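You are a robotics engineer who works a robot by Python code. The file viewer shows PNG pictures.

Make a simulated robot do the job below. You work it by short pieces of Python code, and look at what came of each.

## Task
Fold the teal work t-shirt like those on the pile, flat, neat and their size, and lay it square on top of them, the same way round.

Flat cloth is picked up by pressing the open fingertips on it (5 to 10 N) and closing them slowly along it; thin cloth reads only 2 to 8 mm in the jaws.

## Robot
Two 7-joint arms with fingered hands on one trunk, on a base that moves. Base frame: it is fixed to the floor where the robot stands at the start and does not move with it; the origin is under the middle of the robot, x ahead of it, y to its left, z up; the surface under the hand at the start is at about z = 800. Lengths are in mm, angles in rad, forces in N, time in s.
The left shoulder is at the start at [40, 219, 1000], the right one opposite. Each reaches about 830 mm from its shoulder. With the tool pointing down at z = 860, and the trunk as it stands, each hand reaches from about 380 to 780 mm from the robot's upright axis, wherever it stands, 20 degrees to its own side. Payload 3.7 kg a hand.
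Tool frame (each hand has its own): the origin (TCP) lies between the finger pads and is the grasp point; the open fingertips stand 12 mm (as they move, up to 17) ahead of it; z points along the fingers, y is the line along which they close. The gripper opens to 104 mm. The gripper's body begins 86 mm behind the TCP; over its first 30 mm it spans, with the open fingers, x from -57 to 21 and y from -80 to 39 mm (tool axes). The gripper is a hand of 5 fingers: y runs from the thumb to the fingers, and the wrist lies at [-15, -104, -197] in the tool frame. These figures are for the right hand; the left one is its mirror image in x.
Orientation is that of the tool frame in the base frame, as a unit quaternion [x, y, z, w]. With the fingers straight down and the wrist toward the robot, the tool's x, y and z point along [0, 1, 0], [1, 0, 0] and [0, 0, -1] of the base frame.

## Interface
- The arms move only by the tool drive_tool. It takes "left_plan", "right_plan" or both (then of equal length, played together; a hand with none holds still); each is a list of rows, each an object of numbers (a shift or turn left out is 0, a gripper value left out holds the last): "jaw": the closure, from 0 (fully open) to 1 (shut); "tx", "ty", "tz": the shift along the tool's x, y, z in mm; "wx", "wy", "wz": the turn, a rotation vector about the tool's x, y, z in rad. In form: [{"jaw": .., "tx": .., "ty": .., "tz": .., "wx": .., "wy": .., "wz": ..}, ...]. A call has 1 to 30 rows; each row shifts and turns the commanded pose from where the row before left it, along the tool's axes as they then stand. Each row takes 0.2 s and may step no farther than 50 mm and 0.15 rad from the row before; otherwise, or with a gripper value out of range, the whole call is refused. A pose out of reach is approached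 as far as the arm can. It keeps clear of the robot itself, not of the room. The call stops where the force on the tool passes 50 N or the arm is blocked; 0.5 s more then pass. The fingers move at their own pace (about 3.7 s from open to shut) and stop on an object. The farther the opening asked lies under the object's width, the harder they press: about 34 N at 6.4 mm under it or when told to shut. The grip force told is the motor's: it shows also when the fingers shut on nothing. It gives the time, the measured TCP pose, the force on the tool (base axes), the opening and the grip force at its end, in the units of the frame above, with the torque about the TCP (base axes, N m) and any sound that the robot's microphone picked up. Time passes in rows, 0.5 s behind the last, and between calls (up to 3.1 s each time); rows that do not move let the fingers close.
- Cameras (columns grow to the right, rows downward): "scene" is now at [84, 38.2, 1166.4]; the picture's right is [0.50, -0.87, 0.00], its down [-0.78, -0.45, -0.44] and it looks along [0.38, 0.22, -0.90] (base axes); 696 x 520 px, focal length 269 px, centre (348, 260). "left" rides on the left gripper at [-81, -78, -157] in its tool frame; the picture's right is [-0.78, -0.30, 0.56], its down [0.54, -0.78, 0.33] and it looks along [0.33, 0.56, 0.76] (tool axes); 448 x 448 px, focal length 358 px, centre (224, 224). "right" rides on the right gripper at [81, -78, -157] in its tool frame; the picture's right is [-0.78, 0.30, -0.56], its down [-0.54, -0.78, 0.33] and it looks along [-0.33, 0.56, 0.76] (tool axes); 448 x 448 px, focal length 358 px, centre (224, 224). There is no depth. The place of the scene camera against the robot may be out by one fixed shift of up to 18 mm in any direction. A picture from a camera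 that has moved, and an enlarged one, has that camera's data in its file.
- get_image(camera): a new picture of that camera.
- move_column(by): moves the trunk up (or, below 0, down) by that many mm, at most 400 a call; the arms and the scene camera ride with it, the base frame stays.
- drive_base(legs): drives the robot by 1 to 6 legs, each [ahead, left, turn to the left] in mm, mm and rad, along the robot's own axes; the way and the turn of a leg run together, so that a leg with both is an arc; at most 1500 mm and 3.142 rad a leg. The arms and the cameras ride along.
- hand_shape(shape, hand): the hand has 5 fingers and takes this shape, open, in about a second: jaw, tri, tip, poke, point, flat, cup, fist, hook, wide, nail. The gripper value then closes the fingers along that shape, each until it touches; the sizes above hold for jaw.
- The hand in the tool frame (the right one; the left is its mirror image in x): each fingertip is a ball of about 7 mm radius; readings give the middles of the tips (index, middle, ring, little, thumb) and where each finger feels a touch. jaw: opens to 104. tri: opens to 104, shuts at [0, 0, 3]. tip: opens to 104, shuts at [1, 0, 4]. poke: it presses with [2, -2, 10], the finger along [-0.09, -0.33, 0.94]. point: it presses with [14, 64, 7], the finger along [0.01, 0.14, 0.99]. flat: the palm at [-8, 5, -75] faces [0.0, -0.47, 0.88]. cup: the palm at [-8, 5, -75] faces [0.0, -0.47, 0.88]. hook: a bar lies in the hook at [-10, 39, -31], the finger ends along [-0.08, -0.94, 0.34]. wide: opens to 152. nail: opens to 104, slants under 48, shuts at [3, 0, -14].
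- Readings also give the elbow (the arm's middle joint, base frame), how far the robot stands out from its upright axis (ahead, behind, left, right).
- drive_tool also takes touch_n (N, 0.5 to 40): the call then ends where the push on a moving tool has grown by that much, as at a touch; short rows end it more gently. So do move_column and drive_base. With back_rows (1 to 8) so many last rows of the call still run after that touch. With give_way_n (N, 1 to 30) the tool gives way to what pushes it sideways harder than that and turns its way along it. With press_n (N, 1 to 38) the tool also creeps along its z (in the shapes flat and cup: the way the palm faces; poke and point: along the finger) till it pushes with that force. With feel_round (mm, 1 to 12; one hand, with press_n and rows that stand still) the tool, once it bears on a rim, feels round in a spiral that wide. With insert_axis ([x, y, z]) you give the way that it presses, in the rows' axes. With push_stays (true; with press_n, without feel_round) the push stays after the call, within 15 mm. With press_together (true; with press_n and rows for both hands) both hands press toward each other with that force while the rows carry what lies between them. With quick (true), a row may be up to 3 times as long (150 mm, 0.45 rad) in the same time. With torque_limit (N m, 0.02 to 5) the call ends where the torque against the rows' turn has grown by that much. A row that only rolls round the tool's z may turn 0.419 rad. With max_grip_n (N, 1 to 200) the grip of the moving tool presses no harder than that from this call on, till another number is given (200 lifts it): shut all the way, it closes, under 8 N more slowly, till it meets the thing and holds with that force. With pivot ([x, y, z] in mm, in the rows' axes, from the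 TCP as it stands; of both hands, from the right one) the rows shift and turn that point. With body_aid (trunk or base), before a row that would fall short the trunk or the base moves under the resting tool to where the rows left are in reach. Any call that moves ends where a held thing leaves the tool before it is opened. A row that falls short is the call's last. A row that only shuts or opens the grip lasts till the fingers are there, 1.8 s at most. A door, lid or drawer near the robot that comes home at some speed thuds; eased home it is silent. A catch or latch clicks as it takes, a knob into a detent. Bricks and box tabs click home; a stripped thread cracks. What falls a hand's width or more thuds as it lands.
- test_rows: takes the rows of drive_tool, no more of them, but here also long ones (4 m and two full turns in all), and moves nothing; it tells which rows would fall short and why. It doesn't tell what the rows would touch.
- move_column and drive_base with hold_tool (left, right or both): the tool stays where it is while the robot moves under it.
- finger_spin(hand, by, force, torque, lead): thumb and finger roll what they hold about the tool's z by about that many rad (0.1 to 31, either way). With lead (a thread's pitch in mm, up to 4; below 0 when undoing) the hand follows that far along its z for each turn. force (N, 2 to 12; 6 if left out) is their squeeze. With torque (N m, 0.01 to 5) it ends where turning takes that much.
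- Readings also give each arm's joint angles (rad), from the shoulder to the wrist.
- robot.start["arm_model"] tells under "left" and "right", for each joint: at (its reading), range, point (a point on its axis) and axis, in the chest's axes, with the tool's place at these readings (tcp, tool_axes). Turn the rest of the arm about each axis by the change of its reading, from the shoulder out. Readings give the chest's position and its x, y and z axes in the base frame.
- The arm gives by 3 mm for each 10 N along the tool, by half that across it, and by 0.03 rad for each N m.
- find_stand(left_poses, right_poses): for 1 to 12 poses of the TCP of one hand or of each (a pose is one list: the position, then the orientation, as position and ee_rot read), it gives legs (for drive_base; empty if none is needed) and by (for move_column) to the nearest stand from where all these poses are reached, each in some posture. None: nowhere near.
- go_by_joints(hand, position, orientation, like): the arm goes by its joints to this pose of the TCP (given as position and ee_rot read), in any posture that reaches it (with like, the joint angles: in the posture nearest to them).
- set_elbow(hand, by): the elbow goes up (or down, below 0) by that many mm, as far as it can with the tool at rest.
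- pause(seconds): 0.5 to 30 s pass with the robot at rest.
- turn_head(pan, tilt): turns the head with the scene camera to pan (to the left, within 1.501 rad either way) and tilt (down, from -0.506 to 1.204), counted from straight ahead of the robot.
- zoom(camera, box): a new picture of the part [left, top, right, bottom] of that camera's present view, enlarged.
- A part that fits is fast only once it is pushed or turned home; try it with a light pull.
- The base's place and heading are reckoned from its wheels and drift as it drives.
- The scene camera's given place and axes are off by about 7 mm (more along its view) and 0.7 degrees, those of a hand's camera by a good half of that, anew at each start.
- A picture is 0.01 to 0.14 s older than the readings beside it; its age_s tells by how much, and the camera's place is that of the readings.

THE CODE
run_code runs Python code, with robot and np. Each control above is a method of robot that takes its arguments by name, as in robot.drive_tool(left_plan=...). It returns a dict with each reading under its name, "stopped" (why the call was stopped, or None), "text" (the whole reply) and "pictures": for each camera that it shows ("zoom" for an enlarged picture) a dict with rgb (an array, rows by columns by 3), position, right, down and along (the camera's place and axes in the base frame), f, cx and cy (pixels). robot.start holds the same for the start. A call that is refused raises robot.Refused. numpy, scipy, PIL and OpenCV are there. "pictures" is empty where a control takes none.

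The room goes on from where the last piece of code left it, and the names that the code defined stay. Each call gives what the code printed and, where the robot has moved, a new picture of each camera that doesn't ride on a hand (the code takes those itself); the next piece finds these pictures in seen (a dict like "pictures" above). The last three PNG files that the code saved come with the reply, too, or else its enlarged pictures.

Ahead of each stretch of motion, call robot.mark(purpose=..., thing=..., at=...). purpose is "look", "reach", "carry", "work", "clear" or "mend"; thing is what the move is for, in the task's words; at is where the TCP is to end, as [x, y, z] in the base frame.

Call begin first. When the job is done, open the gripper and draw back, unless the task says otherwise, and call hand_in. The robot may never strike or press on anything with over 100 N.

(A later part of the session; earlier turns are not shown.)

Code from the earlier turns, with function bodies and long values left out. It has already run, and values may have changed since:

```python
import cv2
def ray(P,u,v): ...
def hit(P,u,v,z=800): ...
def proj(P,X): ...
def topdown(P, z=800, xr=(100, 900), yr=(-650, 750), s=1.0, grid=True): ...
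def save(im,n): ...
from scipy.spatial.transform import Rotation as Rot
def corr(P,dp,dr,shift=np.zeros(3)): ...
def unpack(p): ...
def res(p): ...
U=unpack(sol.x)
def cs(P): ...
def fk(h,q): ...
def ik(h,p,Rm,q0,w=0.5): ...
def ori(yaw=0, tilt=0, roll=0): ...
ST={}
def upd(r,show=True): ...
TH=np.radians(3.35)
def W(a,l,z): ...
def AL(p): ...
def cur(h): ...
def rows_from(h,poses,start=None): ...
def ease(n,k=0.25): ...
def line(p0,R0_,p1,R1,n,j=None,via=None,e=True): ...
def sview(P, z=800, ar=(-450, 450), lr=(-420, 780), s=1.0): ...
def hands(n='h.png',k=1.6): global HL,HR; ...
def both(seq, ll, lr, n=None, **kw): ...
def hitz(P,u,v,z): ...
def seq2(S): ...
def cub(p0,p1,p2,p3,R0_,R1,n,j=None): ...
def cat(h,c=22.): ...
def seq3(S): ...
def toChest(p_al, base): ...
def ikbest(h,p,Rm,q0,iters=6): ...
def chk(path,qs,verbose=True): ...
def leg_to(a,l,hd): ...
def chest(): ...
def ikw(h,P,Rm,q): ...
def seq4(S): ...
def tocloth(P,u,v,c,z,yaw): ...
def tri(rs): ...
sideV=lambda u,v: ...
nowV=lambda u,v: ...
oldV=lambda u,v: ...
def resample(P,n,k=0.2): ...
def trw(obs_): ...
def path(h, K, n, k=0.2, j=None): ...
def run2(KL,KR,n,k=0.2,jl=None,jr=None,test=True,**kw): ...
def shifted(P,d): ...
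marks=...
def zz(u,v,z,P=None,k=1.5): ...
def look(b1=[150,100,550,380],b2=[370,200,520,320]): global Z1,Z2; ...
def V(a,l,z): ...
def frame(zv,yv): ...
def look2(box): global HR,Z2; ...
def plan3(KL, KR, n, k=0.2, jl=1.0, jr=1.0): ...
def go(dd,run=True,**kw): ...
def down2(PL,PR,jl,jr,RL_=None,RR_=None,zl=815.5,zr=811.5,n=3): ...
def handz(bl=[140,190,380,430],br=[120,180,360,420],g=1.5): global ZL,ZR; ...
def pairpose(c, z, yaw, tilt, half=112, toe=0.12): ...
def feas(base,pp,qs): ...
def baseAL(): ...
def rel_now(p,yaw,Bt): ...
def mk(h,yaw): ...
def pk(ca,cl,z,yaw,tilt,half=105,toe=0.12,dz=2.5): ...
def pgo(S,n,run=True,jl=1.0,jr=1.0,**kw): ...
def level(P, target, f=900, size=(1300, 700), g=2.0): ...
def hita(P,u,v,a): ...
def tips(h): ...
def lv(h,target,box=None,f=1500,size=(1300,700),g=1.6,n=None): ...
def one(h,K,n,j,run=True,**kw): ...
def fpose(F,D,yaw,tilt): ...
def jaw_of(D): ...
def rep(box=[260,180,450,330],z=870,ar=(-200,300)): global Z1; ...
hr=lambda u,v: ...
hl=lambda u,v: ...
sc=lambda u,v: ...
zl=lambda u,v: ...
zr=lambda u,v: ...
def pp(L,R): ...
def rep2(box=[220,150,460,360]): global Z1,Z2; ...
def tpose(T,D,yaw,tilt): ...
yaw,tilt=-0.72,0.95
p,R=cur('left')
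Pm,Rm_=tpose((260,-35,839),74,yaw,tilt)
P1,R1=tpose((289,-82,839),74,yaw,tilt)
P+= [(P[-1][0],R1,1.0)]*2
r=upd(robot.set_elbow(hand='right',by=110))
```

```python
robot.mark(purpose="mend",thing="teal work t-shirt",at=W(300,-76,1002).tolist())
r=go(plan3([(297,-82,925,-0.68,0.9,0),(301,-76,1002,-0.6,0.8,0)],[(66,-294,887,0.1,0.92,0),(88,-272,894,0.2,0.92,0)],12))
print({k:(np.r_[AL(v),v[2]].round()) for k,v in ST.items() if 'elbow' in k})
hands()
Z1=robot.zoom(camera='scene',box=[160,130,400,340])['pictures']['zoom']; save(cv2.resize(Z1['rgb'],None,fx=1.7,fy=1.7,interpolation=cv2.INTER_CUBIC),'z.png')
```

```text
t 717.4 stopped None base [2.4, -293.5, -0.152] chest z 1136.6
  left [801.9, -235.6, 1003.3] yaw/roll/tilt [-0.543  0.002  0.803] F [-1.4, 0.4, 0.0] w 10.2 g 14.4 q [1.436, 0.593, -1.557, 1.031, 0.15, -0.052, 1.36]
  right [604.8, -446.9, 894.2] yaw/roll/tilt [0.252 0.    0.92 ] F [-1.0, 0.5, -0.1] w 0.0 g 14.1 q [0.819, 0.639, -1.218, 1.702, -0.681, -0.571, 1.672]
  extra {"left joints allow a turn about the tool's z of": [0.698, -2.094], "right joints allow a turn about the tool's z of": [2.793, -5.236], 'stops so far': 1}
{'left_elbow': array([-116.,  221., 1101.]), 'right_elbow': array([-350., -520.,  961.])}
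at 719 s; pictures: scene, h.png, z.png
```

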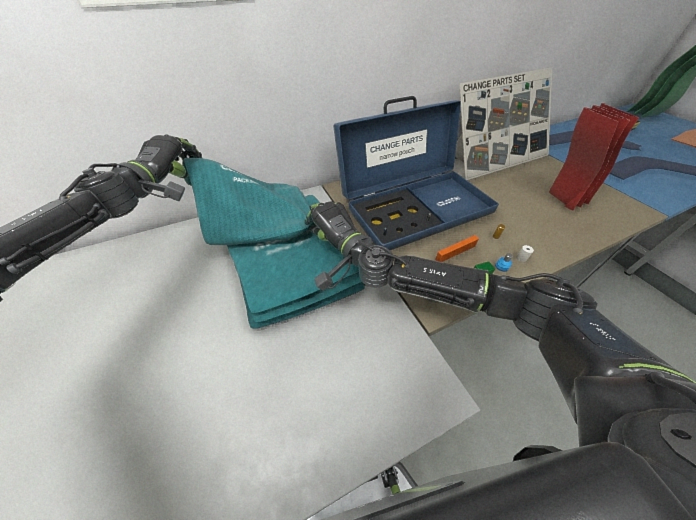

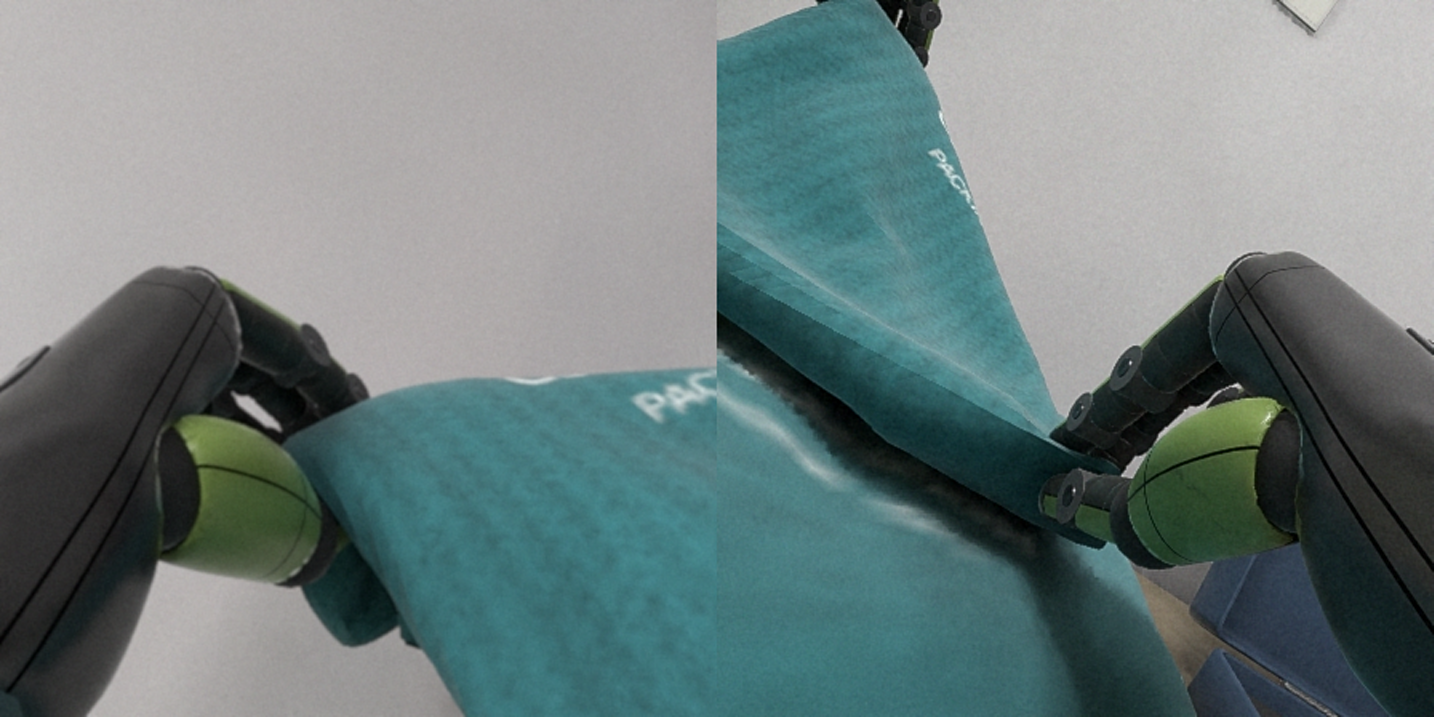

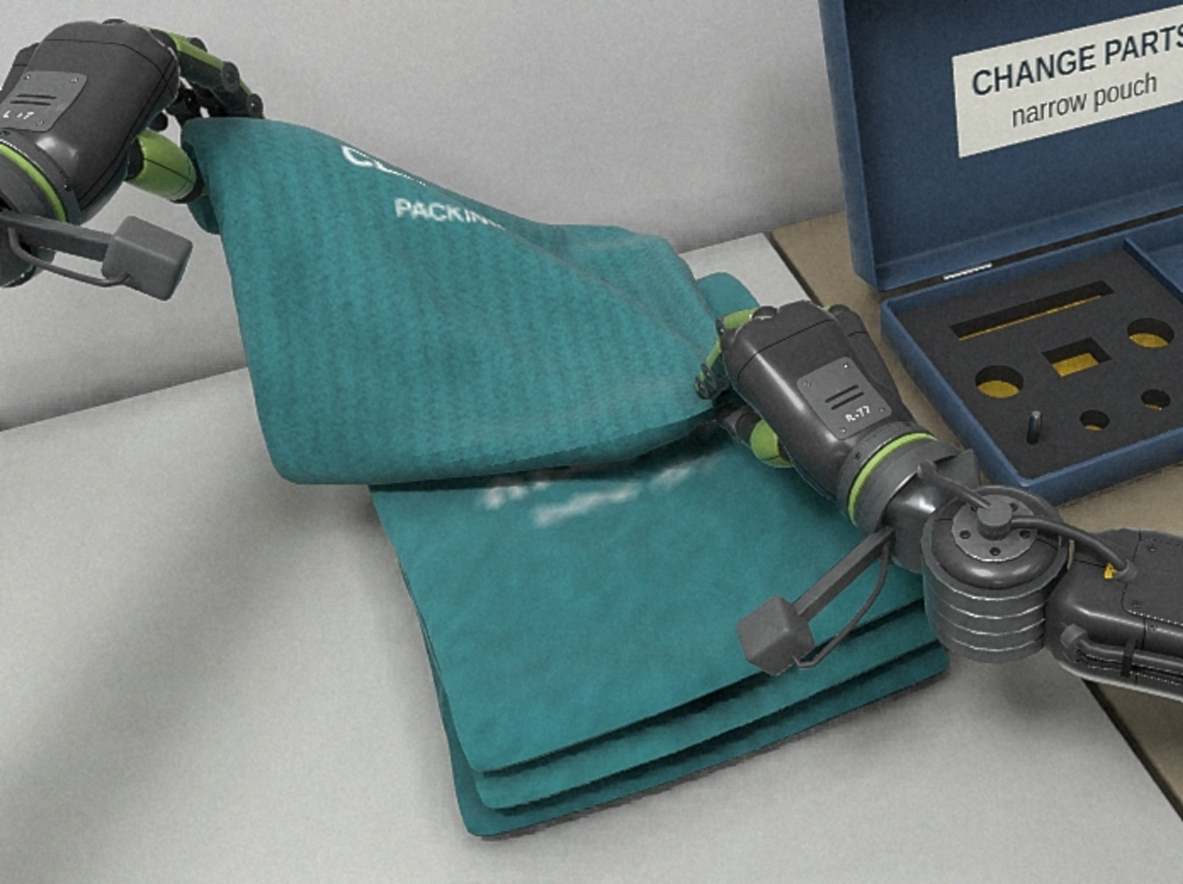

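```python
ZL=robot.zoom(camera='left',box=[170,310,308,448])['pictures']['zoom']
save(cv2.resize((255*np.clip(ZL['rgb']/255*2.2,0,1)**0.8).astype(np.uint8),None,fx=2,fy=2,interpolation=cv2.INTER_CUBIC),'l.png')
Z2=robot.zoom(camera='scene',box=[170,140,290,270])['pictures']['zoom']; save(cv2.resize(np.clip(Z2['rgb']*1.5,0,255).astype(np.uint8),None,fx=1.8,fy=1.8,interpolation=cv2.INTER_CUBIC),'z.png')
ZR=robot.zoom(camera='right',box=[0,170,240,410])['pictures']['zoom']
save(cv2.resize((255*np.clip(ZR['rgb']/255*2.5,0,1)**0.7).astype(np.uint8),None,fx=2,fy=2,interpolation=cv2.INTER_CUBIC),'r.png')
print([hitz(cs(Z1),288/1.7,480/1.7,z) for z in(850,870,890)])
```

```text
[array([188., -34., 850.]), array([163., -38., 870.]), array([139., -43., 890.])]
at 719 s; pictures: l.png, z.png, r.png
```

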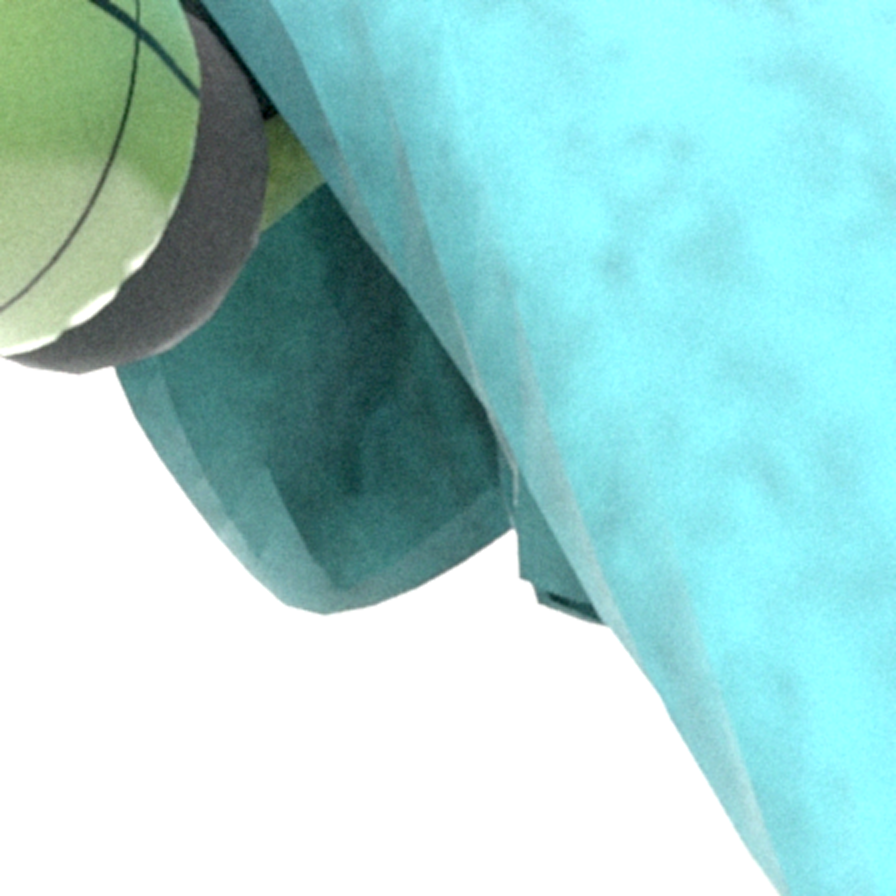

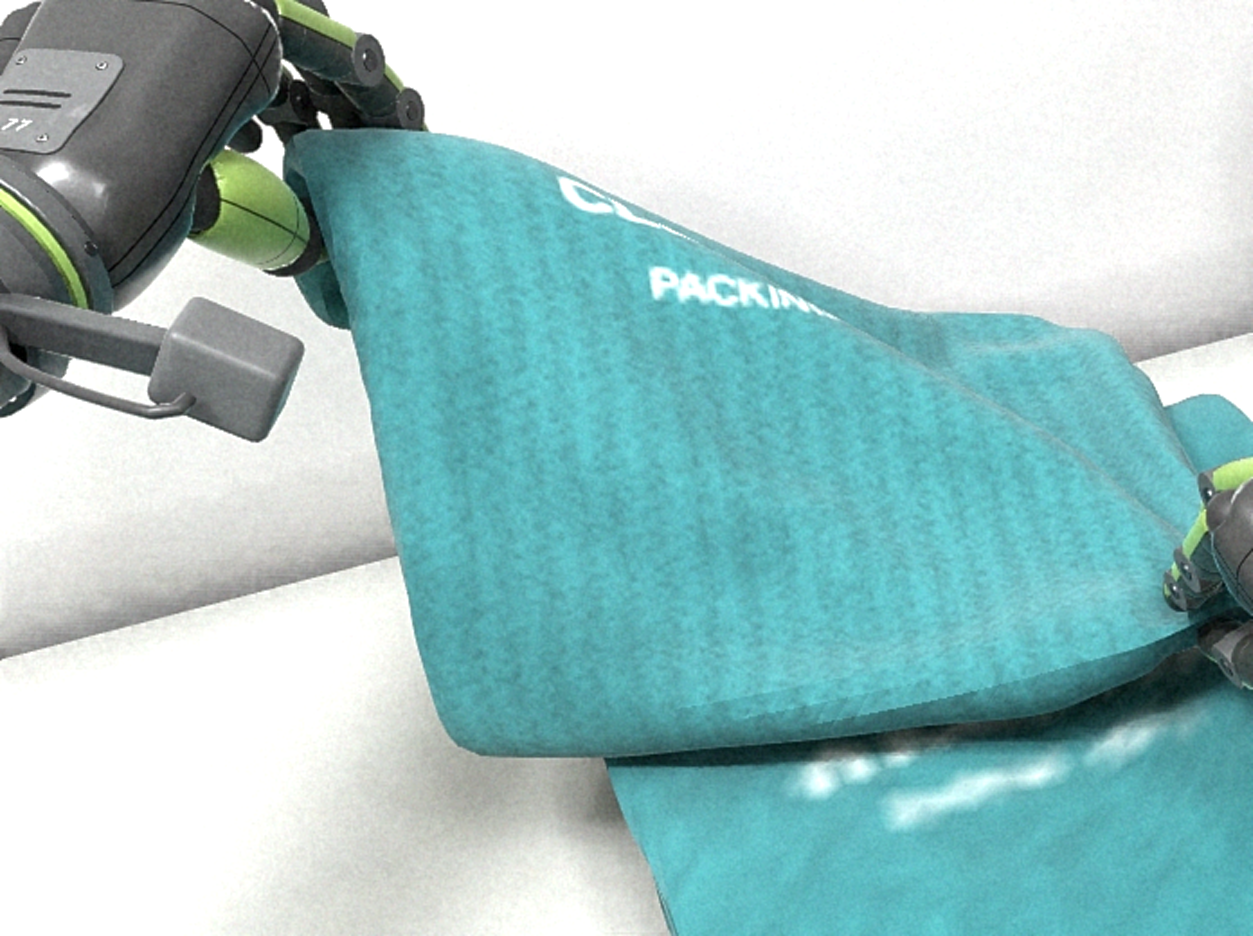

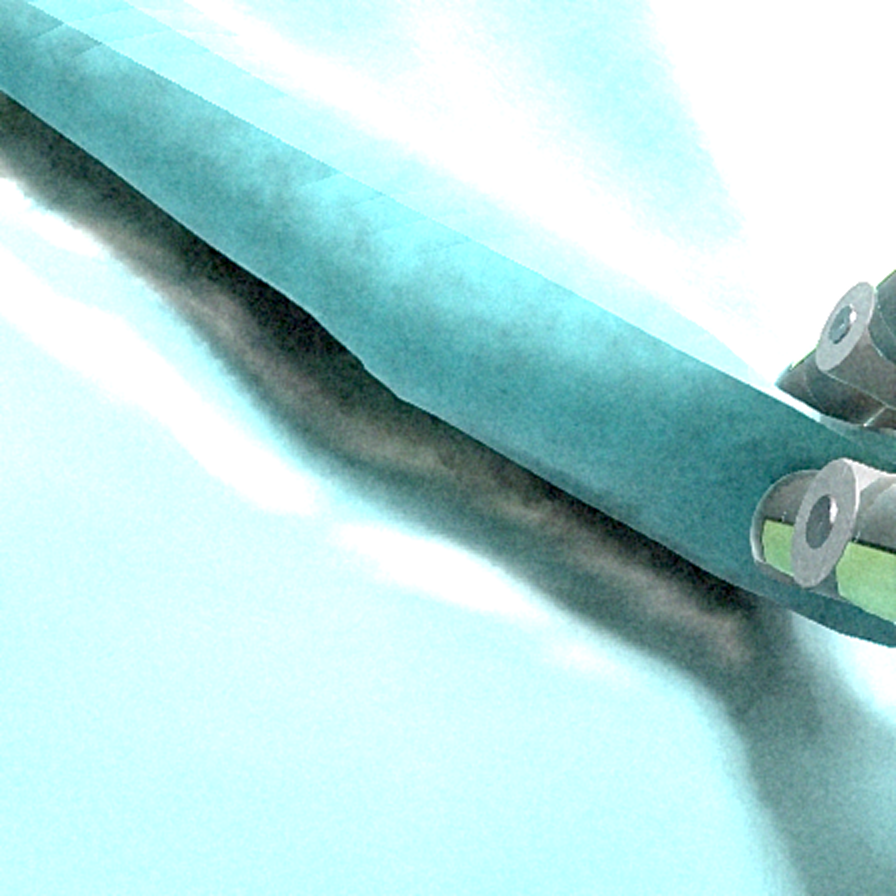

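```python
robot.mark(purpose="mend",thing="teal work t-shirt",at=W(276,-88,876).tolist())
r=go(plan3([(306,-56,962,-0.6,0.82,0),(296,-66,918,-0.62,0.86,0),(277,-88,877,-0.66,0.92,0)],[(90,-268,893,0.2,0.92,0),(74,-282,889,0.15,0.92,0),(54,-303,886,0.1,0.92,0)],13))
if r is not None:
    robot.mark(purpose="clear",thing="teal work t-shirt",at=W(200,15,868).tolist())
    P=[]; R1=ori(TH-0.66,0.92,0)
    for s in np.linspace(1/7,1,7): P.append((W(277+2*s,-88+6*s,877-6*s),R1,0.9-0.42*s))
    for s in(0.1,0.3,0.55,0.8,0.95,1.0): P.append((W(279-34*s,-82+72*s,871-4*s),R1,0.48))
    r=go({'left_plan':rows_from('left',P)})
print({k:(np.r_[AL(v),v[2]].round()) for k,v in ST.items() if 'elbow' in k})
hands()
VL=lv('left',(265,-70,852),box=[170,130,410,370],f=2000,size=(1300,800),g=2.6,n='l.png')
Z1=robot.zoom(camera='scene',box=[160,150,400,360])['pictures']['zoom']; save(cv2.resize(Z1['rgb'],None,fx=1.7,fy=1.7,interpolation=cv2.INTER_CUBIC),'z.png')
```

```text
t 721.7 stopped None base [2.4, -293.4, -0.152] chest z 1137.7
  left [781.3, -250.2, 877.6] yaw/roll/tilt [-0.602  0.001  0.919] F [-1.1, 1.3, 1.8] w 10.2 g 14.1 q [0.925, 0.41, -0.895, 0.836, -0.04, 0.225, 0.92]
  right [571.4, -477.5, 886.1] yaw/roll/tilt [ 0.162 -0.001  0.92 ] F [-0.2, 1.2, -0.3] w 0.0 g 14.1 q [0.731, 0.728, -1.204, 1.829, -0.723, -0.7, 1.681]
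  extra {"left joints allow a turn about the tool's z of": [0.524, -1.222], "right joints allow a turn about the tool's z of": [2.793, -5.236], 'stops so far': 1}
t 724.7 stopped None base [2.4, -293.5, -0.152] chest z 1137.7
  left [745.3, -174.1, 866.6] yaw/roll/tilt [-0.601  0.003  0.92 ] F [-1.5, 0.6, 1.0] w 54.6 g 0.1 q [0.785, 0.63, -0.852, 1.059, -0.005, 0.248, 0.939]
  right [571.3, -477.5, 886.2] yaw/roll/tilt [ 0.159 -0.001  0.919] F [-0.9, 0.5, -0.2] w 0.0 g 14.0 q [0.731, 0.728, -1.206, 1.829, -0.723, -0.7, 1.679]
  extra {"left joints allow a turn about the tool's z of": [1.047, -3.665], 'stops so far': 1}
{'left_elbow': array([-187.,  250.,  960.]), 'right_elbow': array([-381., -537.,  958.])}
at 725 s; pictures: scene, h.png, l.png, z.png
```

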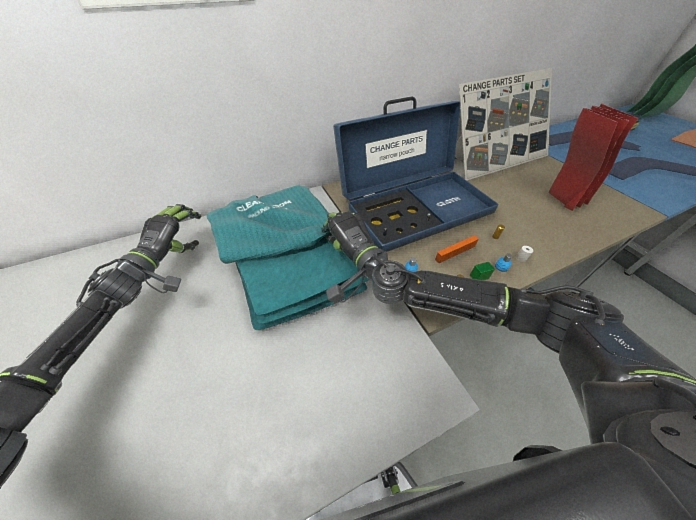

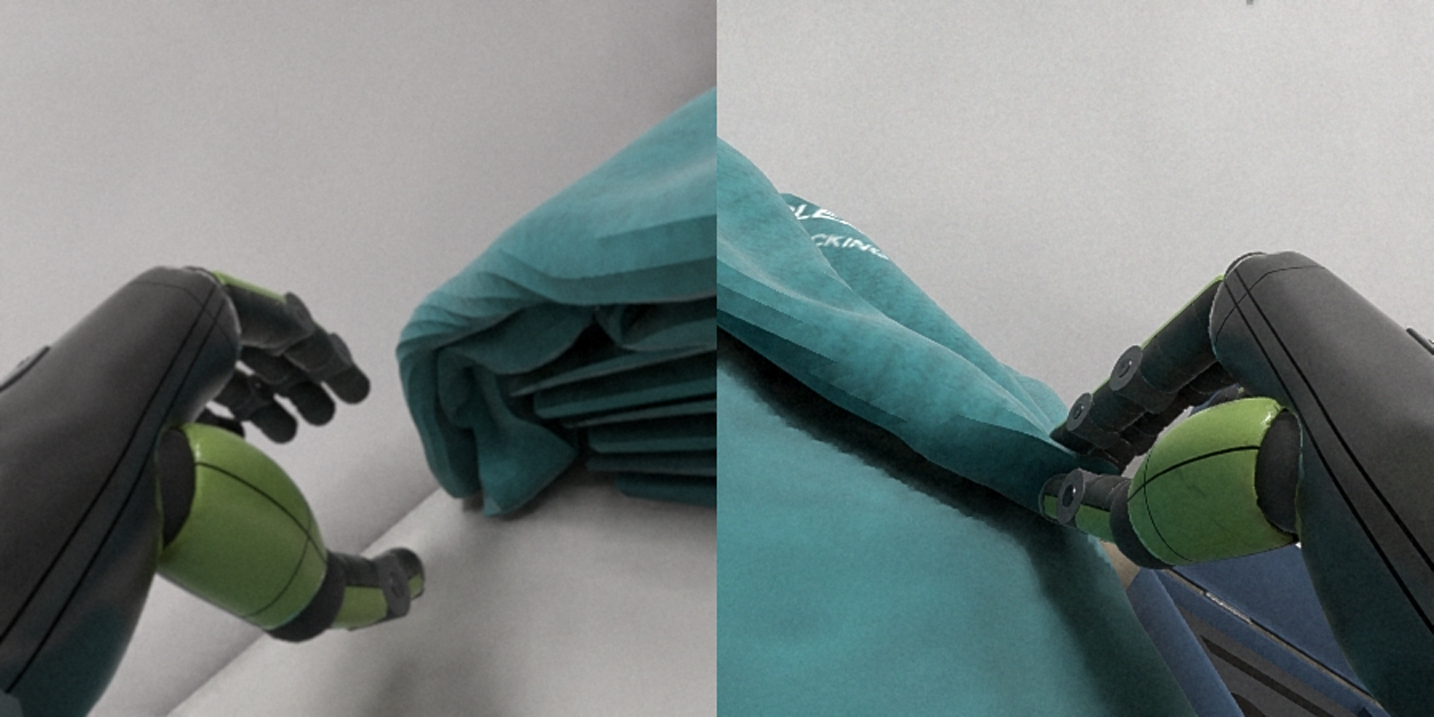

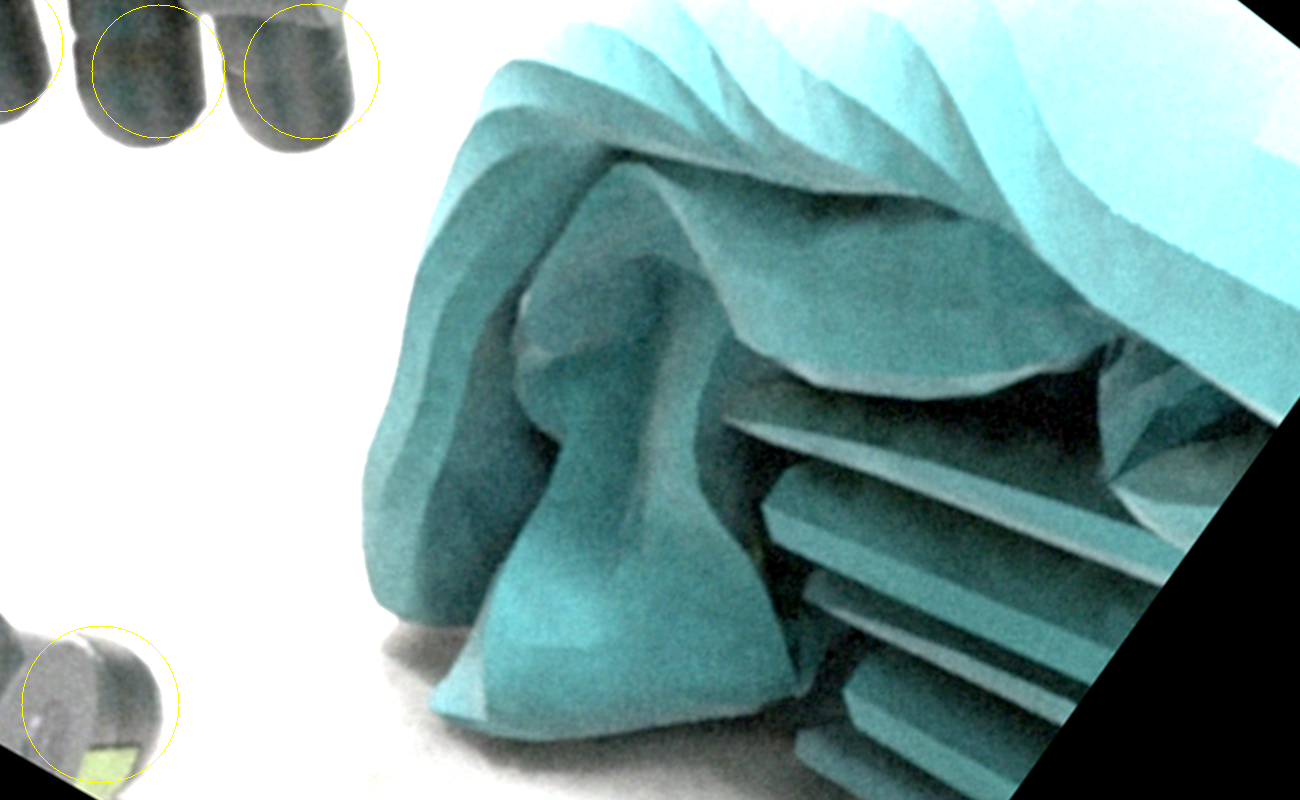

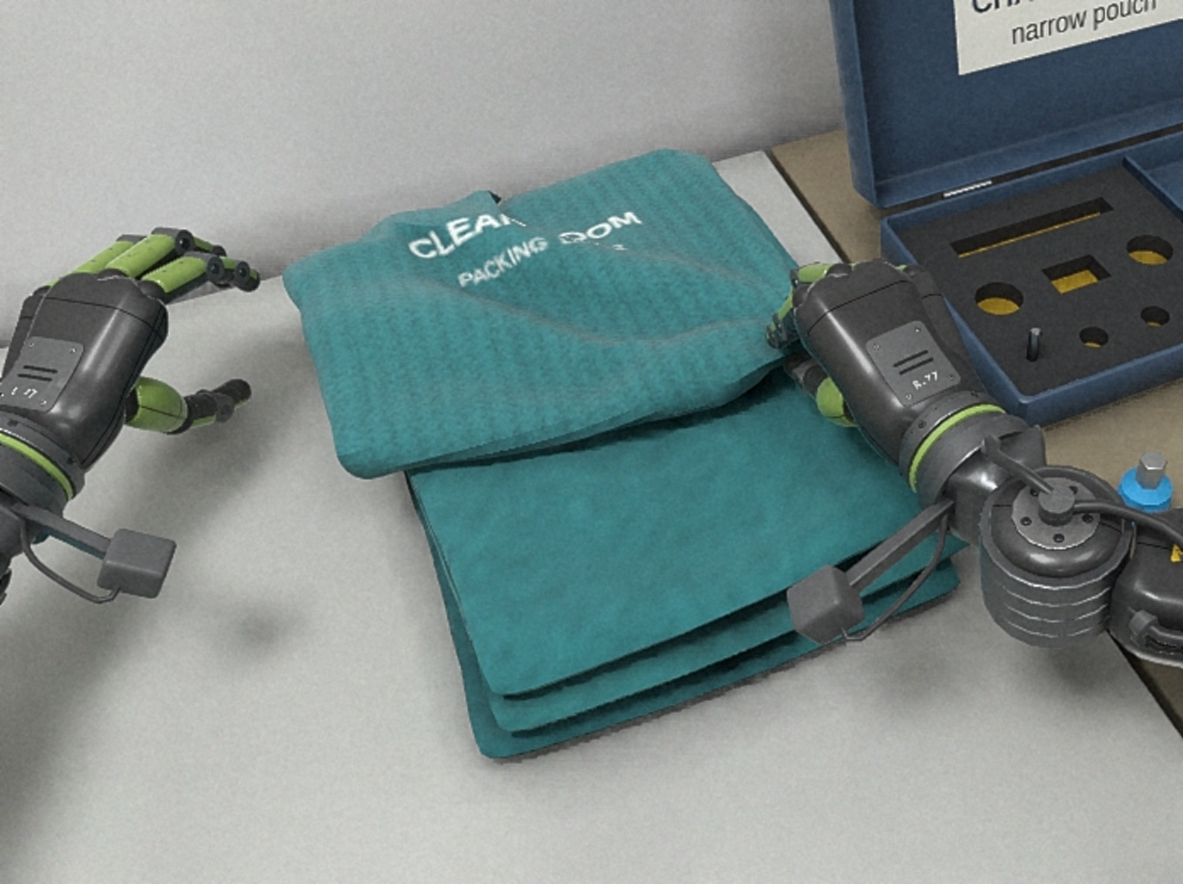

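```python
rep2([160,150,400,360])
```

```text
at 725 s; pictures: h.png, z.png, z2.png
```

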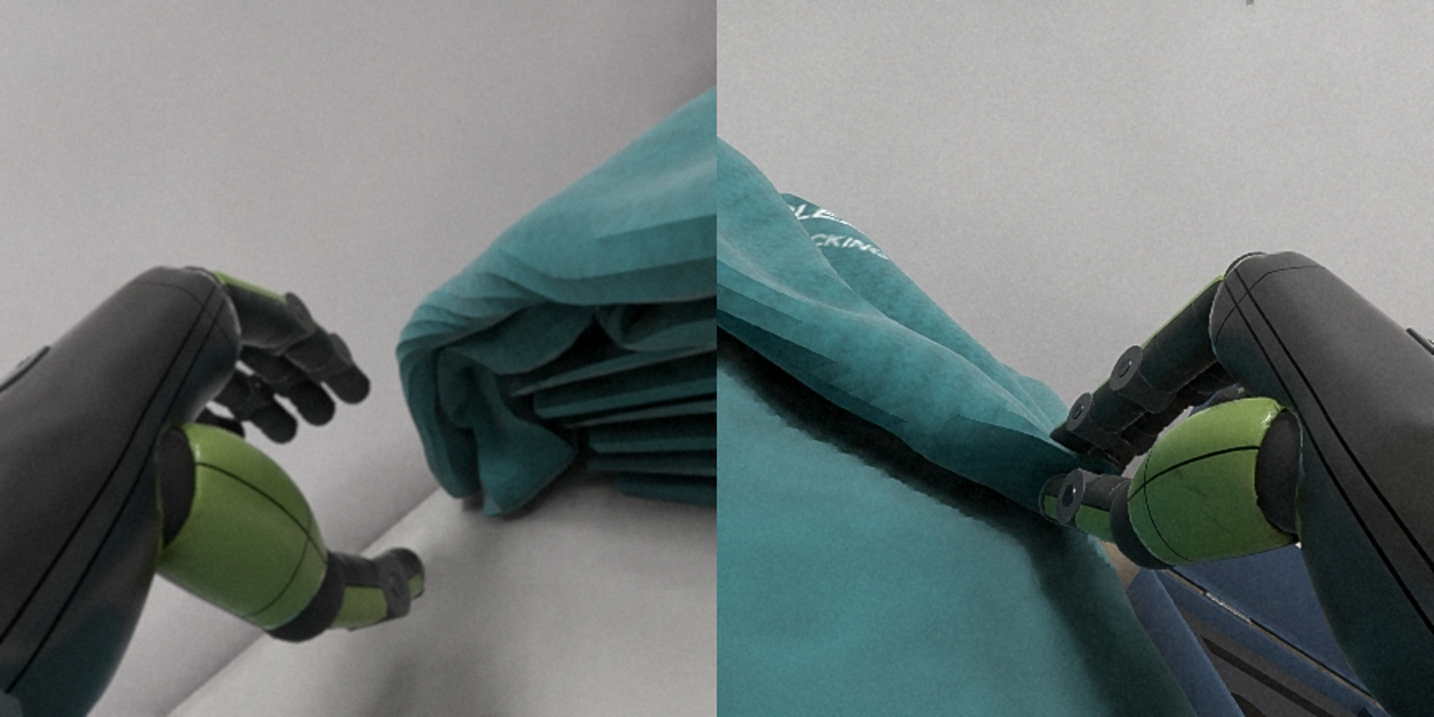

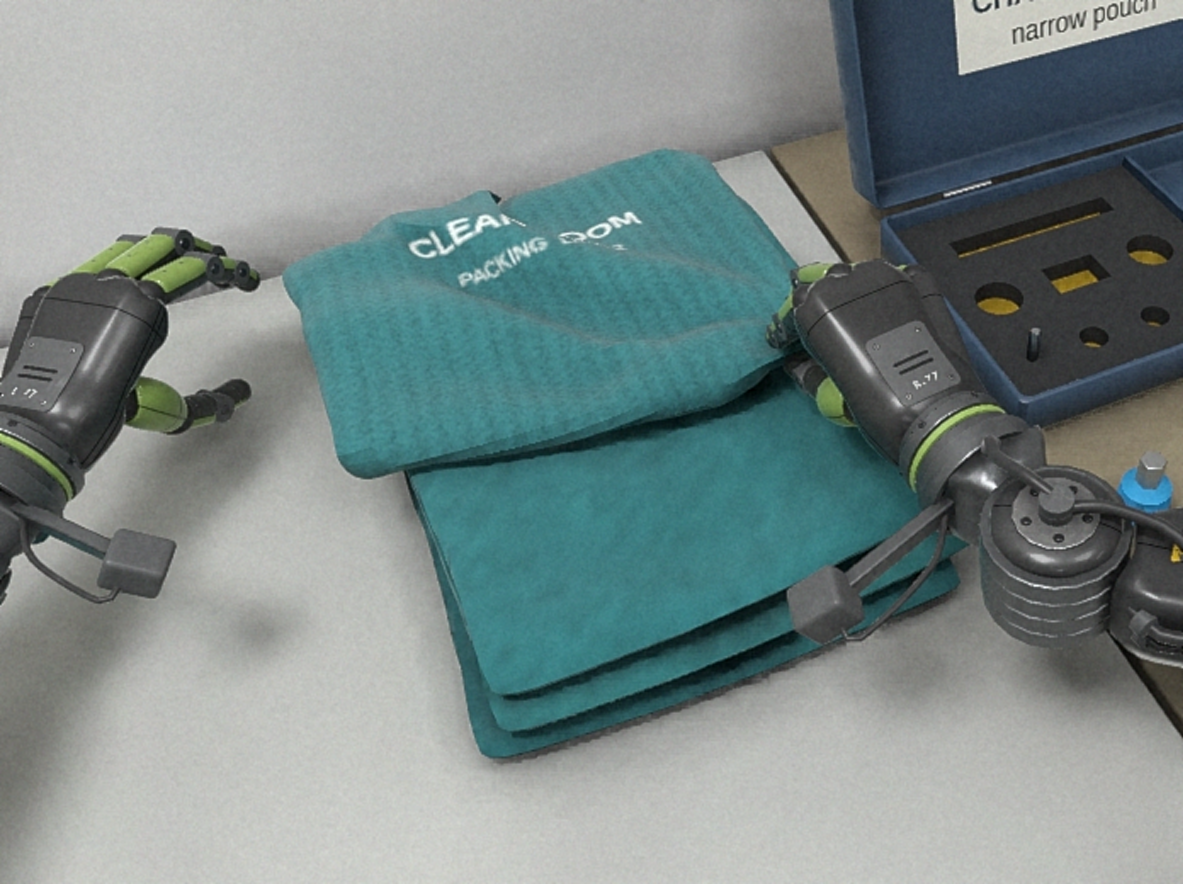

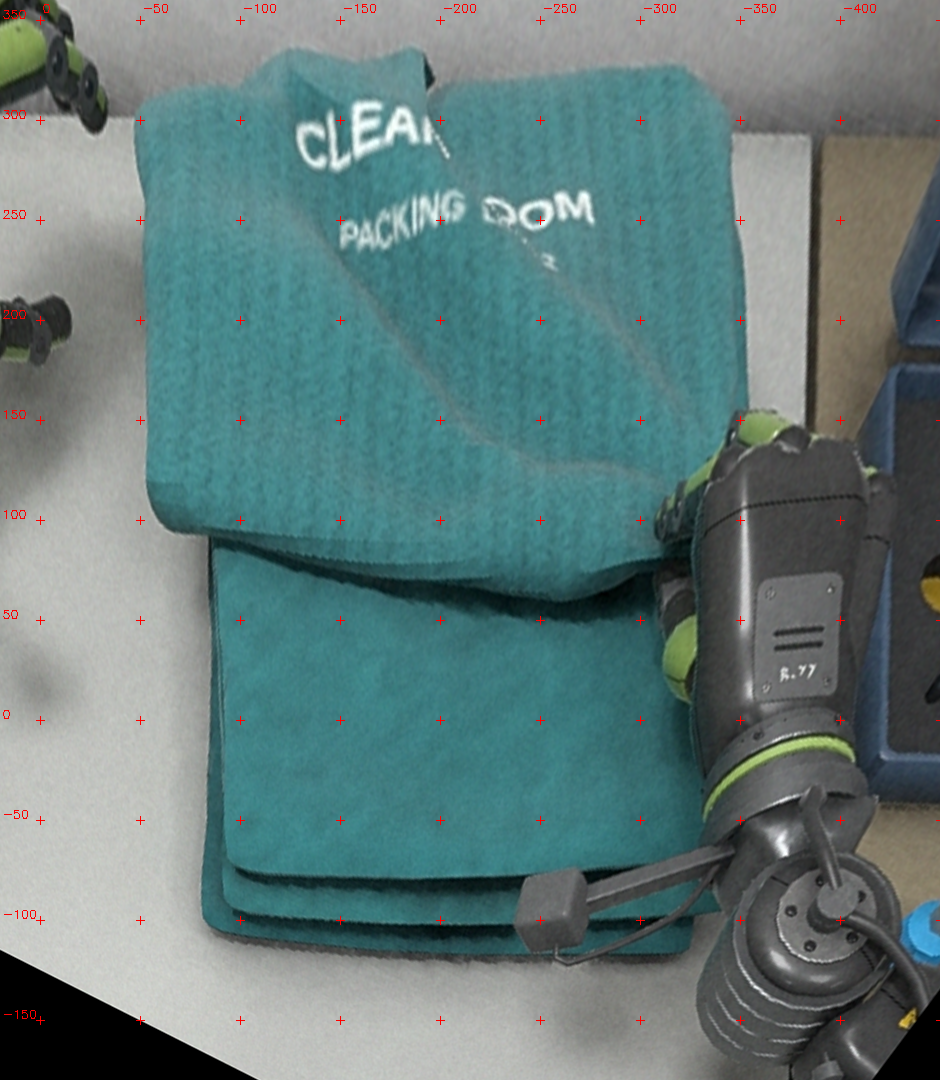

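```python
Pc=cs(Z1)
k=1.7
for nm,(u,v,z) in dict(botNL=(481,756,803),midNL=(497,729,825),topNL=(497,692,850),botNR=(958,590,803),peg=(1152,460,850),caseNL=(1027,425,800),tabfar=(766,152,800),foldL=(350,472,860)).items():
    print(nm,hitz(Pc,u/k,v/k,z))
print(baseAL(),U.keys())
S=robot.get_image(camera='scene')['pictures']['scene']; save(cv2.resize(S['rgb'],None,fx=2,fy=2,interpolation=cv2.INTER_CUBIC),'s.png')
```

```text
botNL [-67. -75. 803.]
midNL [-70. -88. 825.]
topNL [-67. -95. 850.]
botNR [ -87. -341.  803.]
peg [ -86. -465.  850.]
caseNL [   7. -445.  800.]
tabfar [ 368. -416.  800.]
foldL [ 99. -58. 860.]
[-503.276  -85.838   -0.21 ] dict_keys(['sh', 'sp', 'sr', 'lp', 'lr', 'rp', 'rr', 'z', 'pts'])
at 725 s; pictures: s.png
```

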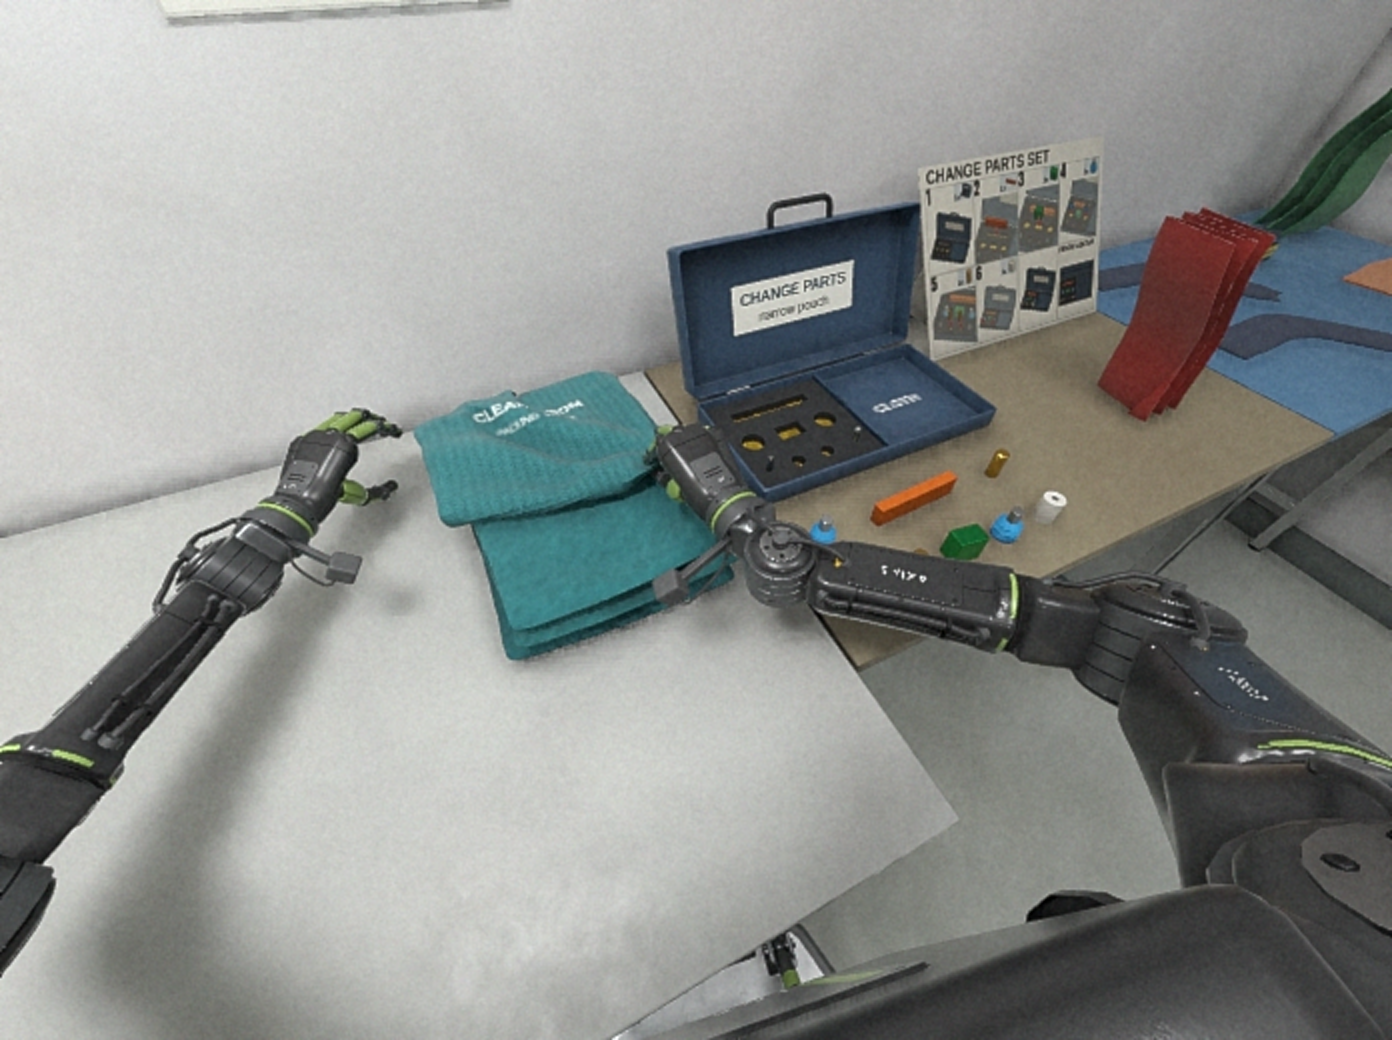

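```python
def simpath(h,seq,q0=None):
    # seq: list of (pose(a,l,z,yaw,tilt), base(a,l,hd,cz)); interpolated
    q=np.array(ST[h+'_joint angles'] if q0 is None else q0,float); out=[]
    for (A,B),(A2,B2) in zip(seq[:-1],seq[1:]):
        for s in np.linspace(0,1,6)[1:]:
            a=np.array(A)+(np.array(A2)-np.array(A))*s; b=np.array(B)+(np.array(B2)-np.array(B))*s
            q,e,m=ik(h,toChest(a[:3],b),Rot.from_euler('z',-b[2]).as_matrix()@ori(a[3],a[4]),q,w=2.0)
        pts=fk(h,q)[2]; el=Rot.from_euler('z',b[2]).apply(pts[3])+[b[0],b[1],b[3]]
        out.append((round(e,1),round(m,2),el.round(),q.round(2)))
    return out
B0=(-503,-86,-0.21,1138)
for B1 in [(-503,-86,-0.21,1190),(-515,-100,-0.1,1190),(-520,-110,-0.15,1200)]:
  for B2 in [B1,(B1[0]-100,B1[1]-20,B1[2],B1[3])]:
    print(B1,B2)
    for o in simpath('left',[((245,-10,867,-0.66,0.92),B0),((130,-68,865,-0.4,0.95),B1),((-45,-100,882,-0.35,0.6),B2)]): print('  L',o)
    for o in simpath('right',[((54,-303,886,0.1,0.92),B0),((54,-303,886,0.1,0.92),B1),((-60,-328,882,0.1,0.6),B2)]): print('  R',o)
print(AL(ST['right_elbow']),AL(ST['left_elbow']))
for h in ('left','right'): print(Rot.from_euler('z',-0.21).apply(fk(h,np.array(ST[h+'_joint angles']))[2][3])+[-503,-86,1138])
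```

```text
(-503, -86, -0.21, 1190) (-503, -86, -0.21, 1190)
  L (np.float64(0.0), np.float64(0.58), array([-335.,  154.,  886.]), array([ 0.18,  0.18, -0.24,  1.53, -0.36, -0.08,  0.57]))
  L (np.float64(0.0), np.float64(0.31), array([-431.,  161.,  876.]), array([-0.12,  0.15, -0.46,  2.2 , -0.39, -0.86,  0.45]))
  R (np.float64(0.0), np.float64(0.84), array([-388., -518.,  983.]), array([ 0.64,  0.66, -1.18,  1.67, -0.95, -0.64,  1.84]))
  R (np.float64(0.0), np.float64(0.38), array([-438., -584., 1047.]), array([ 0.71,  0.98, -1.33,  2.13, -0.37, -0.82,  1.5 ]))
(-503, -86, -0.21, 1190) (-603, -106, -0.21, 1190)
  L (np.float64(0.0), np.float64(0.58), array([-335.,  154.,  886.]), array([ 0.18,  0.18, -0.24,  1.53, -0.36, -0.08,  0.57]))
  L (np.float64(0.0), np.float64(0.57), array([-436.,  163.,  891.]), array([ 0.16,  0.28, -0.42,  1.95, -0.16, -0.81,  0.5 ]))
  R (np.float64(0.0), np.float64(0.84), array([-388., -518.,  983.]), array([ 0.64,  0.66, -1.18,  1.67, -0.95, -0.64,  1.84]))
  R (np.float64(0.0), np.float64(0.71), array([-459., -566., 1040.]), array([ 0.9 ,  0.74, -1.38,  1.8 , -0.22, -0.74,  1.44]))
(-515, -100, -0.1, 1190) (-515, -100, -0.1, 1190)
  L (np.float64(0.0), np.float64(0.57), array([-338.,  147.,  897.]), array([ 0.3 ,  0.17, -0.36,  1.4 , -0.31, -0.04,  0.56]))
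  L (np.float64(0.0), np.float64(0.39), array([-430.,  163.,  878.]), array([ 0.  ,  0.2 , -0.55,  2.12, -0.3 , -0.86,  0.47]))
  R (np.float64(0.0), np.float64(0.79), array([-371., -536.,  990.]), array([ 0.6 ,  0.73, -1.16,  1.72, -0.93, -0.73,  1.85]))
  R (np.float64(0.0), np.float64(0.34), array([-418., -598., 1050.]), array([ 0.61,  1.05, -1.26,  2.18, -0.41, -0.9 ,  1.54]))
(-515, -100, -0.1, 1190) (-615, -120, -0.1, 1190)
  L (np.float64(0.0), np.float64(0.57), array([-338.,  147.,  897.]), array([ 0.3 ,  0.17, -0.36,  1.4 , -0.31, -0.04,  0.56]))
  L (np.float64(0.0), np.float64(0.68), array([-441.,  162.,  902.]), array([ 0.29,  0.29, -0.54,  1.84, -0.1 , -0.77,  0.52]))
  R (np.float64(0.0), np.float64(0.79), array([-371., -536.,  990.]), array([ 0.6 ,  0.73, -1.16,  1.72, -0.93, -0.73,  1.85]))
  R (np.float64(0.0), np.float64(0.66), array([-447., -578., 1038.]), array([ 0.83,  0.82, -1.3 ,  1.85, -0.24, -0.8 ,  1.45]))
(-520, -110, -0.15, 1200) (-520, -110, -0.15, 1200)
  L (np.float64(0.0), np.float64(0.6), array([-340.,  142.,  905.]), array([ 0.27,  0.2 , -0.3 ,  1.4 , -0.28, -0.01,  0.55]))
  L (np.float64(0.0), np.float64(0.38), array([-438.,  160.,  889.]), array([-0.05,  0.22, -0.47,  2.13, -0.29, -0.81,  0.46]))
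  R (np.float64(0.0), np.float64(0.88), array([-379., -528.,  988.]), array([ 0.63,  0.63, -1.18,  1.63, -0.96, -0.69,  1.85]))
  R (np.float64(0.0), np.float64(0.41), array([-424., -595., 1043.]), array([ 0.66,  0.94, -1.3 ,  2.11, -0.4 , -0.88,  1.5 ]))
(-520, -110, -0.15, 1200) (-620, -130, -0.15, 1200)
  L (np.float64(0.0), np.float64(0.6), array([-340.,  142.,  905.]), array([ 0.27,  0.2 , -0.3 ,  1.4 , -0.28, -0.01,  0.55]))
  L (np.float64(0.0), np.float64(0.66), array([-447.,  159.,  910.]), array([ 0.24,  0.33, -0.47,  1.85, -0.09, -0.73,  0.51]))
  R (np.float64(0.0), np.float64(0.88), array([-379., -528.,  988.]), array([ 0.63,  0.63, -1.18,  1.63, -0.96, -0.69,  1.85]))
  R (np.float64(0.0), np.float64(0.74), array([-451., -574., 1039.]), array([ 0.86,  0.72, -1.34,  1.77, -0.25, -0.78,  1.45]))
[-381.145 -537.246] [-186.526  249.726]
[-189.764  248.675  960.849]
[-383.129 -538.314  957.29 ]
at 725 s; pictures: none, as the robot has not moved
```

```python
robot.mark(purpose='reach',thing='left corner of the teal t-shirt\'s fold',at=[float(x) for x in W(130,-72,865)])
upd(robot.move_column(by=75,hold_tool='right'))
print(ST['left_elbow'],ST['right_elbow'])
D=72
p,R=tpose((66,-42,838),D,-0.4,0.95); A=np.r_[AL(p),p[2]]; print(A)
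K=[(170,0,925,-0.55,0.93),(95,-25,895,-0.43,0.95),(*A,-0.4,0.95)]
one('left',K,11,jaw_of(D),run=False)
```

```text
t 726.4 stopped None base [2.4, -293.5, -0.152] chest z 1211.2
  left [745.5, -174.1, 941.1] yaw/roll/tilt [-0.603  0.002  0.918] F [-1.7, 0.5, 1.1] w 54.6 g 0.1 q [0.778, 0.628, -0.838, 1.066, -0.045, 0.243, 0.97]
  right [570.9, -477.7, 885.5] yaw/roll/tilt [ 0.162 -0.001  0.92 ] F [-1.1, 0.2, 0.0] w 0.0 g 14.1 q [0.606, 0.646, -1.192, 1.632, -1.045, -0.635, 1.925]
  extra {'stops so far': 1}
[297.8, 60.1, 1032.0] [139.1, -714.0, 998.1]
[ 83.04  -49.204 869.028]
max step 23.1 0.031 every row is in reach
at 726 s; pictures: scene
```

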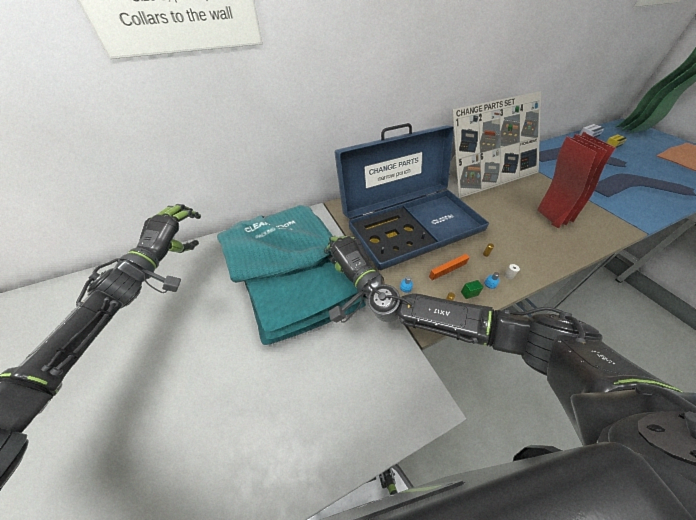

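```python
HL0=robot.zoom(camera='left',box=[128,100,448,420])['pictures']['zoom']
one('left',K,11,jaw_of(D))
print(ST['left_elbow'],ST['right_elbow'],[np.r_[AL(t),t[2]].round() for t in tips('left')])
V=lv('left',W(110,-70,860),box=[128,100,448,420],f=1100,size=(1200,700),n='a.png')
Z1=robot.zoom(camera='scene',box=[180,180,380,360])['pictures']['zoom']; save(cv2.resize(Z1['rgb'],None,fx=1.7,fy=1.7,interpolation=cv2.INTER_CUBIC),'z.png')
save(marks('left',cs(Z1),865,(20,220),(-170,30),s=4),'z2.png')
```

```text
t 729.7 stopped None base [2.4, -293.5, -0.152] chest z 1211.1
  left [586.0, -223.2, 869.7] yaw/roll/tilt [-0.338 -0.002  0.948] F [-1.6, 0.9, 1.2] w 57.3 g 0.0 q [0.002, 0.183, -0.201, 1.681, -0.379, -0.059, 0.56]
  right [571.0, -478.1, 886.1] yaw/roll/tilt [ 0.162 -0.001  0.92 ] F [-0.9, 0.3, -0.1] w 0.0 g 14.0 q [0.607, 0.644, -1.192, 1.628, -1.044, -0.635, 1.925]
  extra {"left joints allow a turn about the tool's z of": [5.061, -0.349], 'stops so far': 1}
[106.2, -33.0, 899.1] [140.1, -714.0, 998.2] [array([103., -65., 897.]), array([110., -49., 896.]), array([115., -33., 899.]), array([112., -14., 908.]), array([ 66., -42., 838.])]
at 730 s; pictures: scene, a.png, z.png, z2.png
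```

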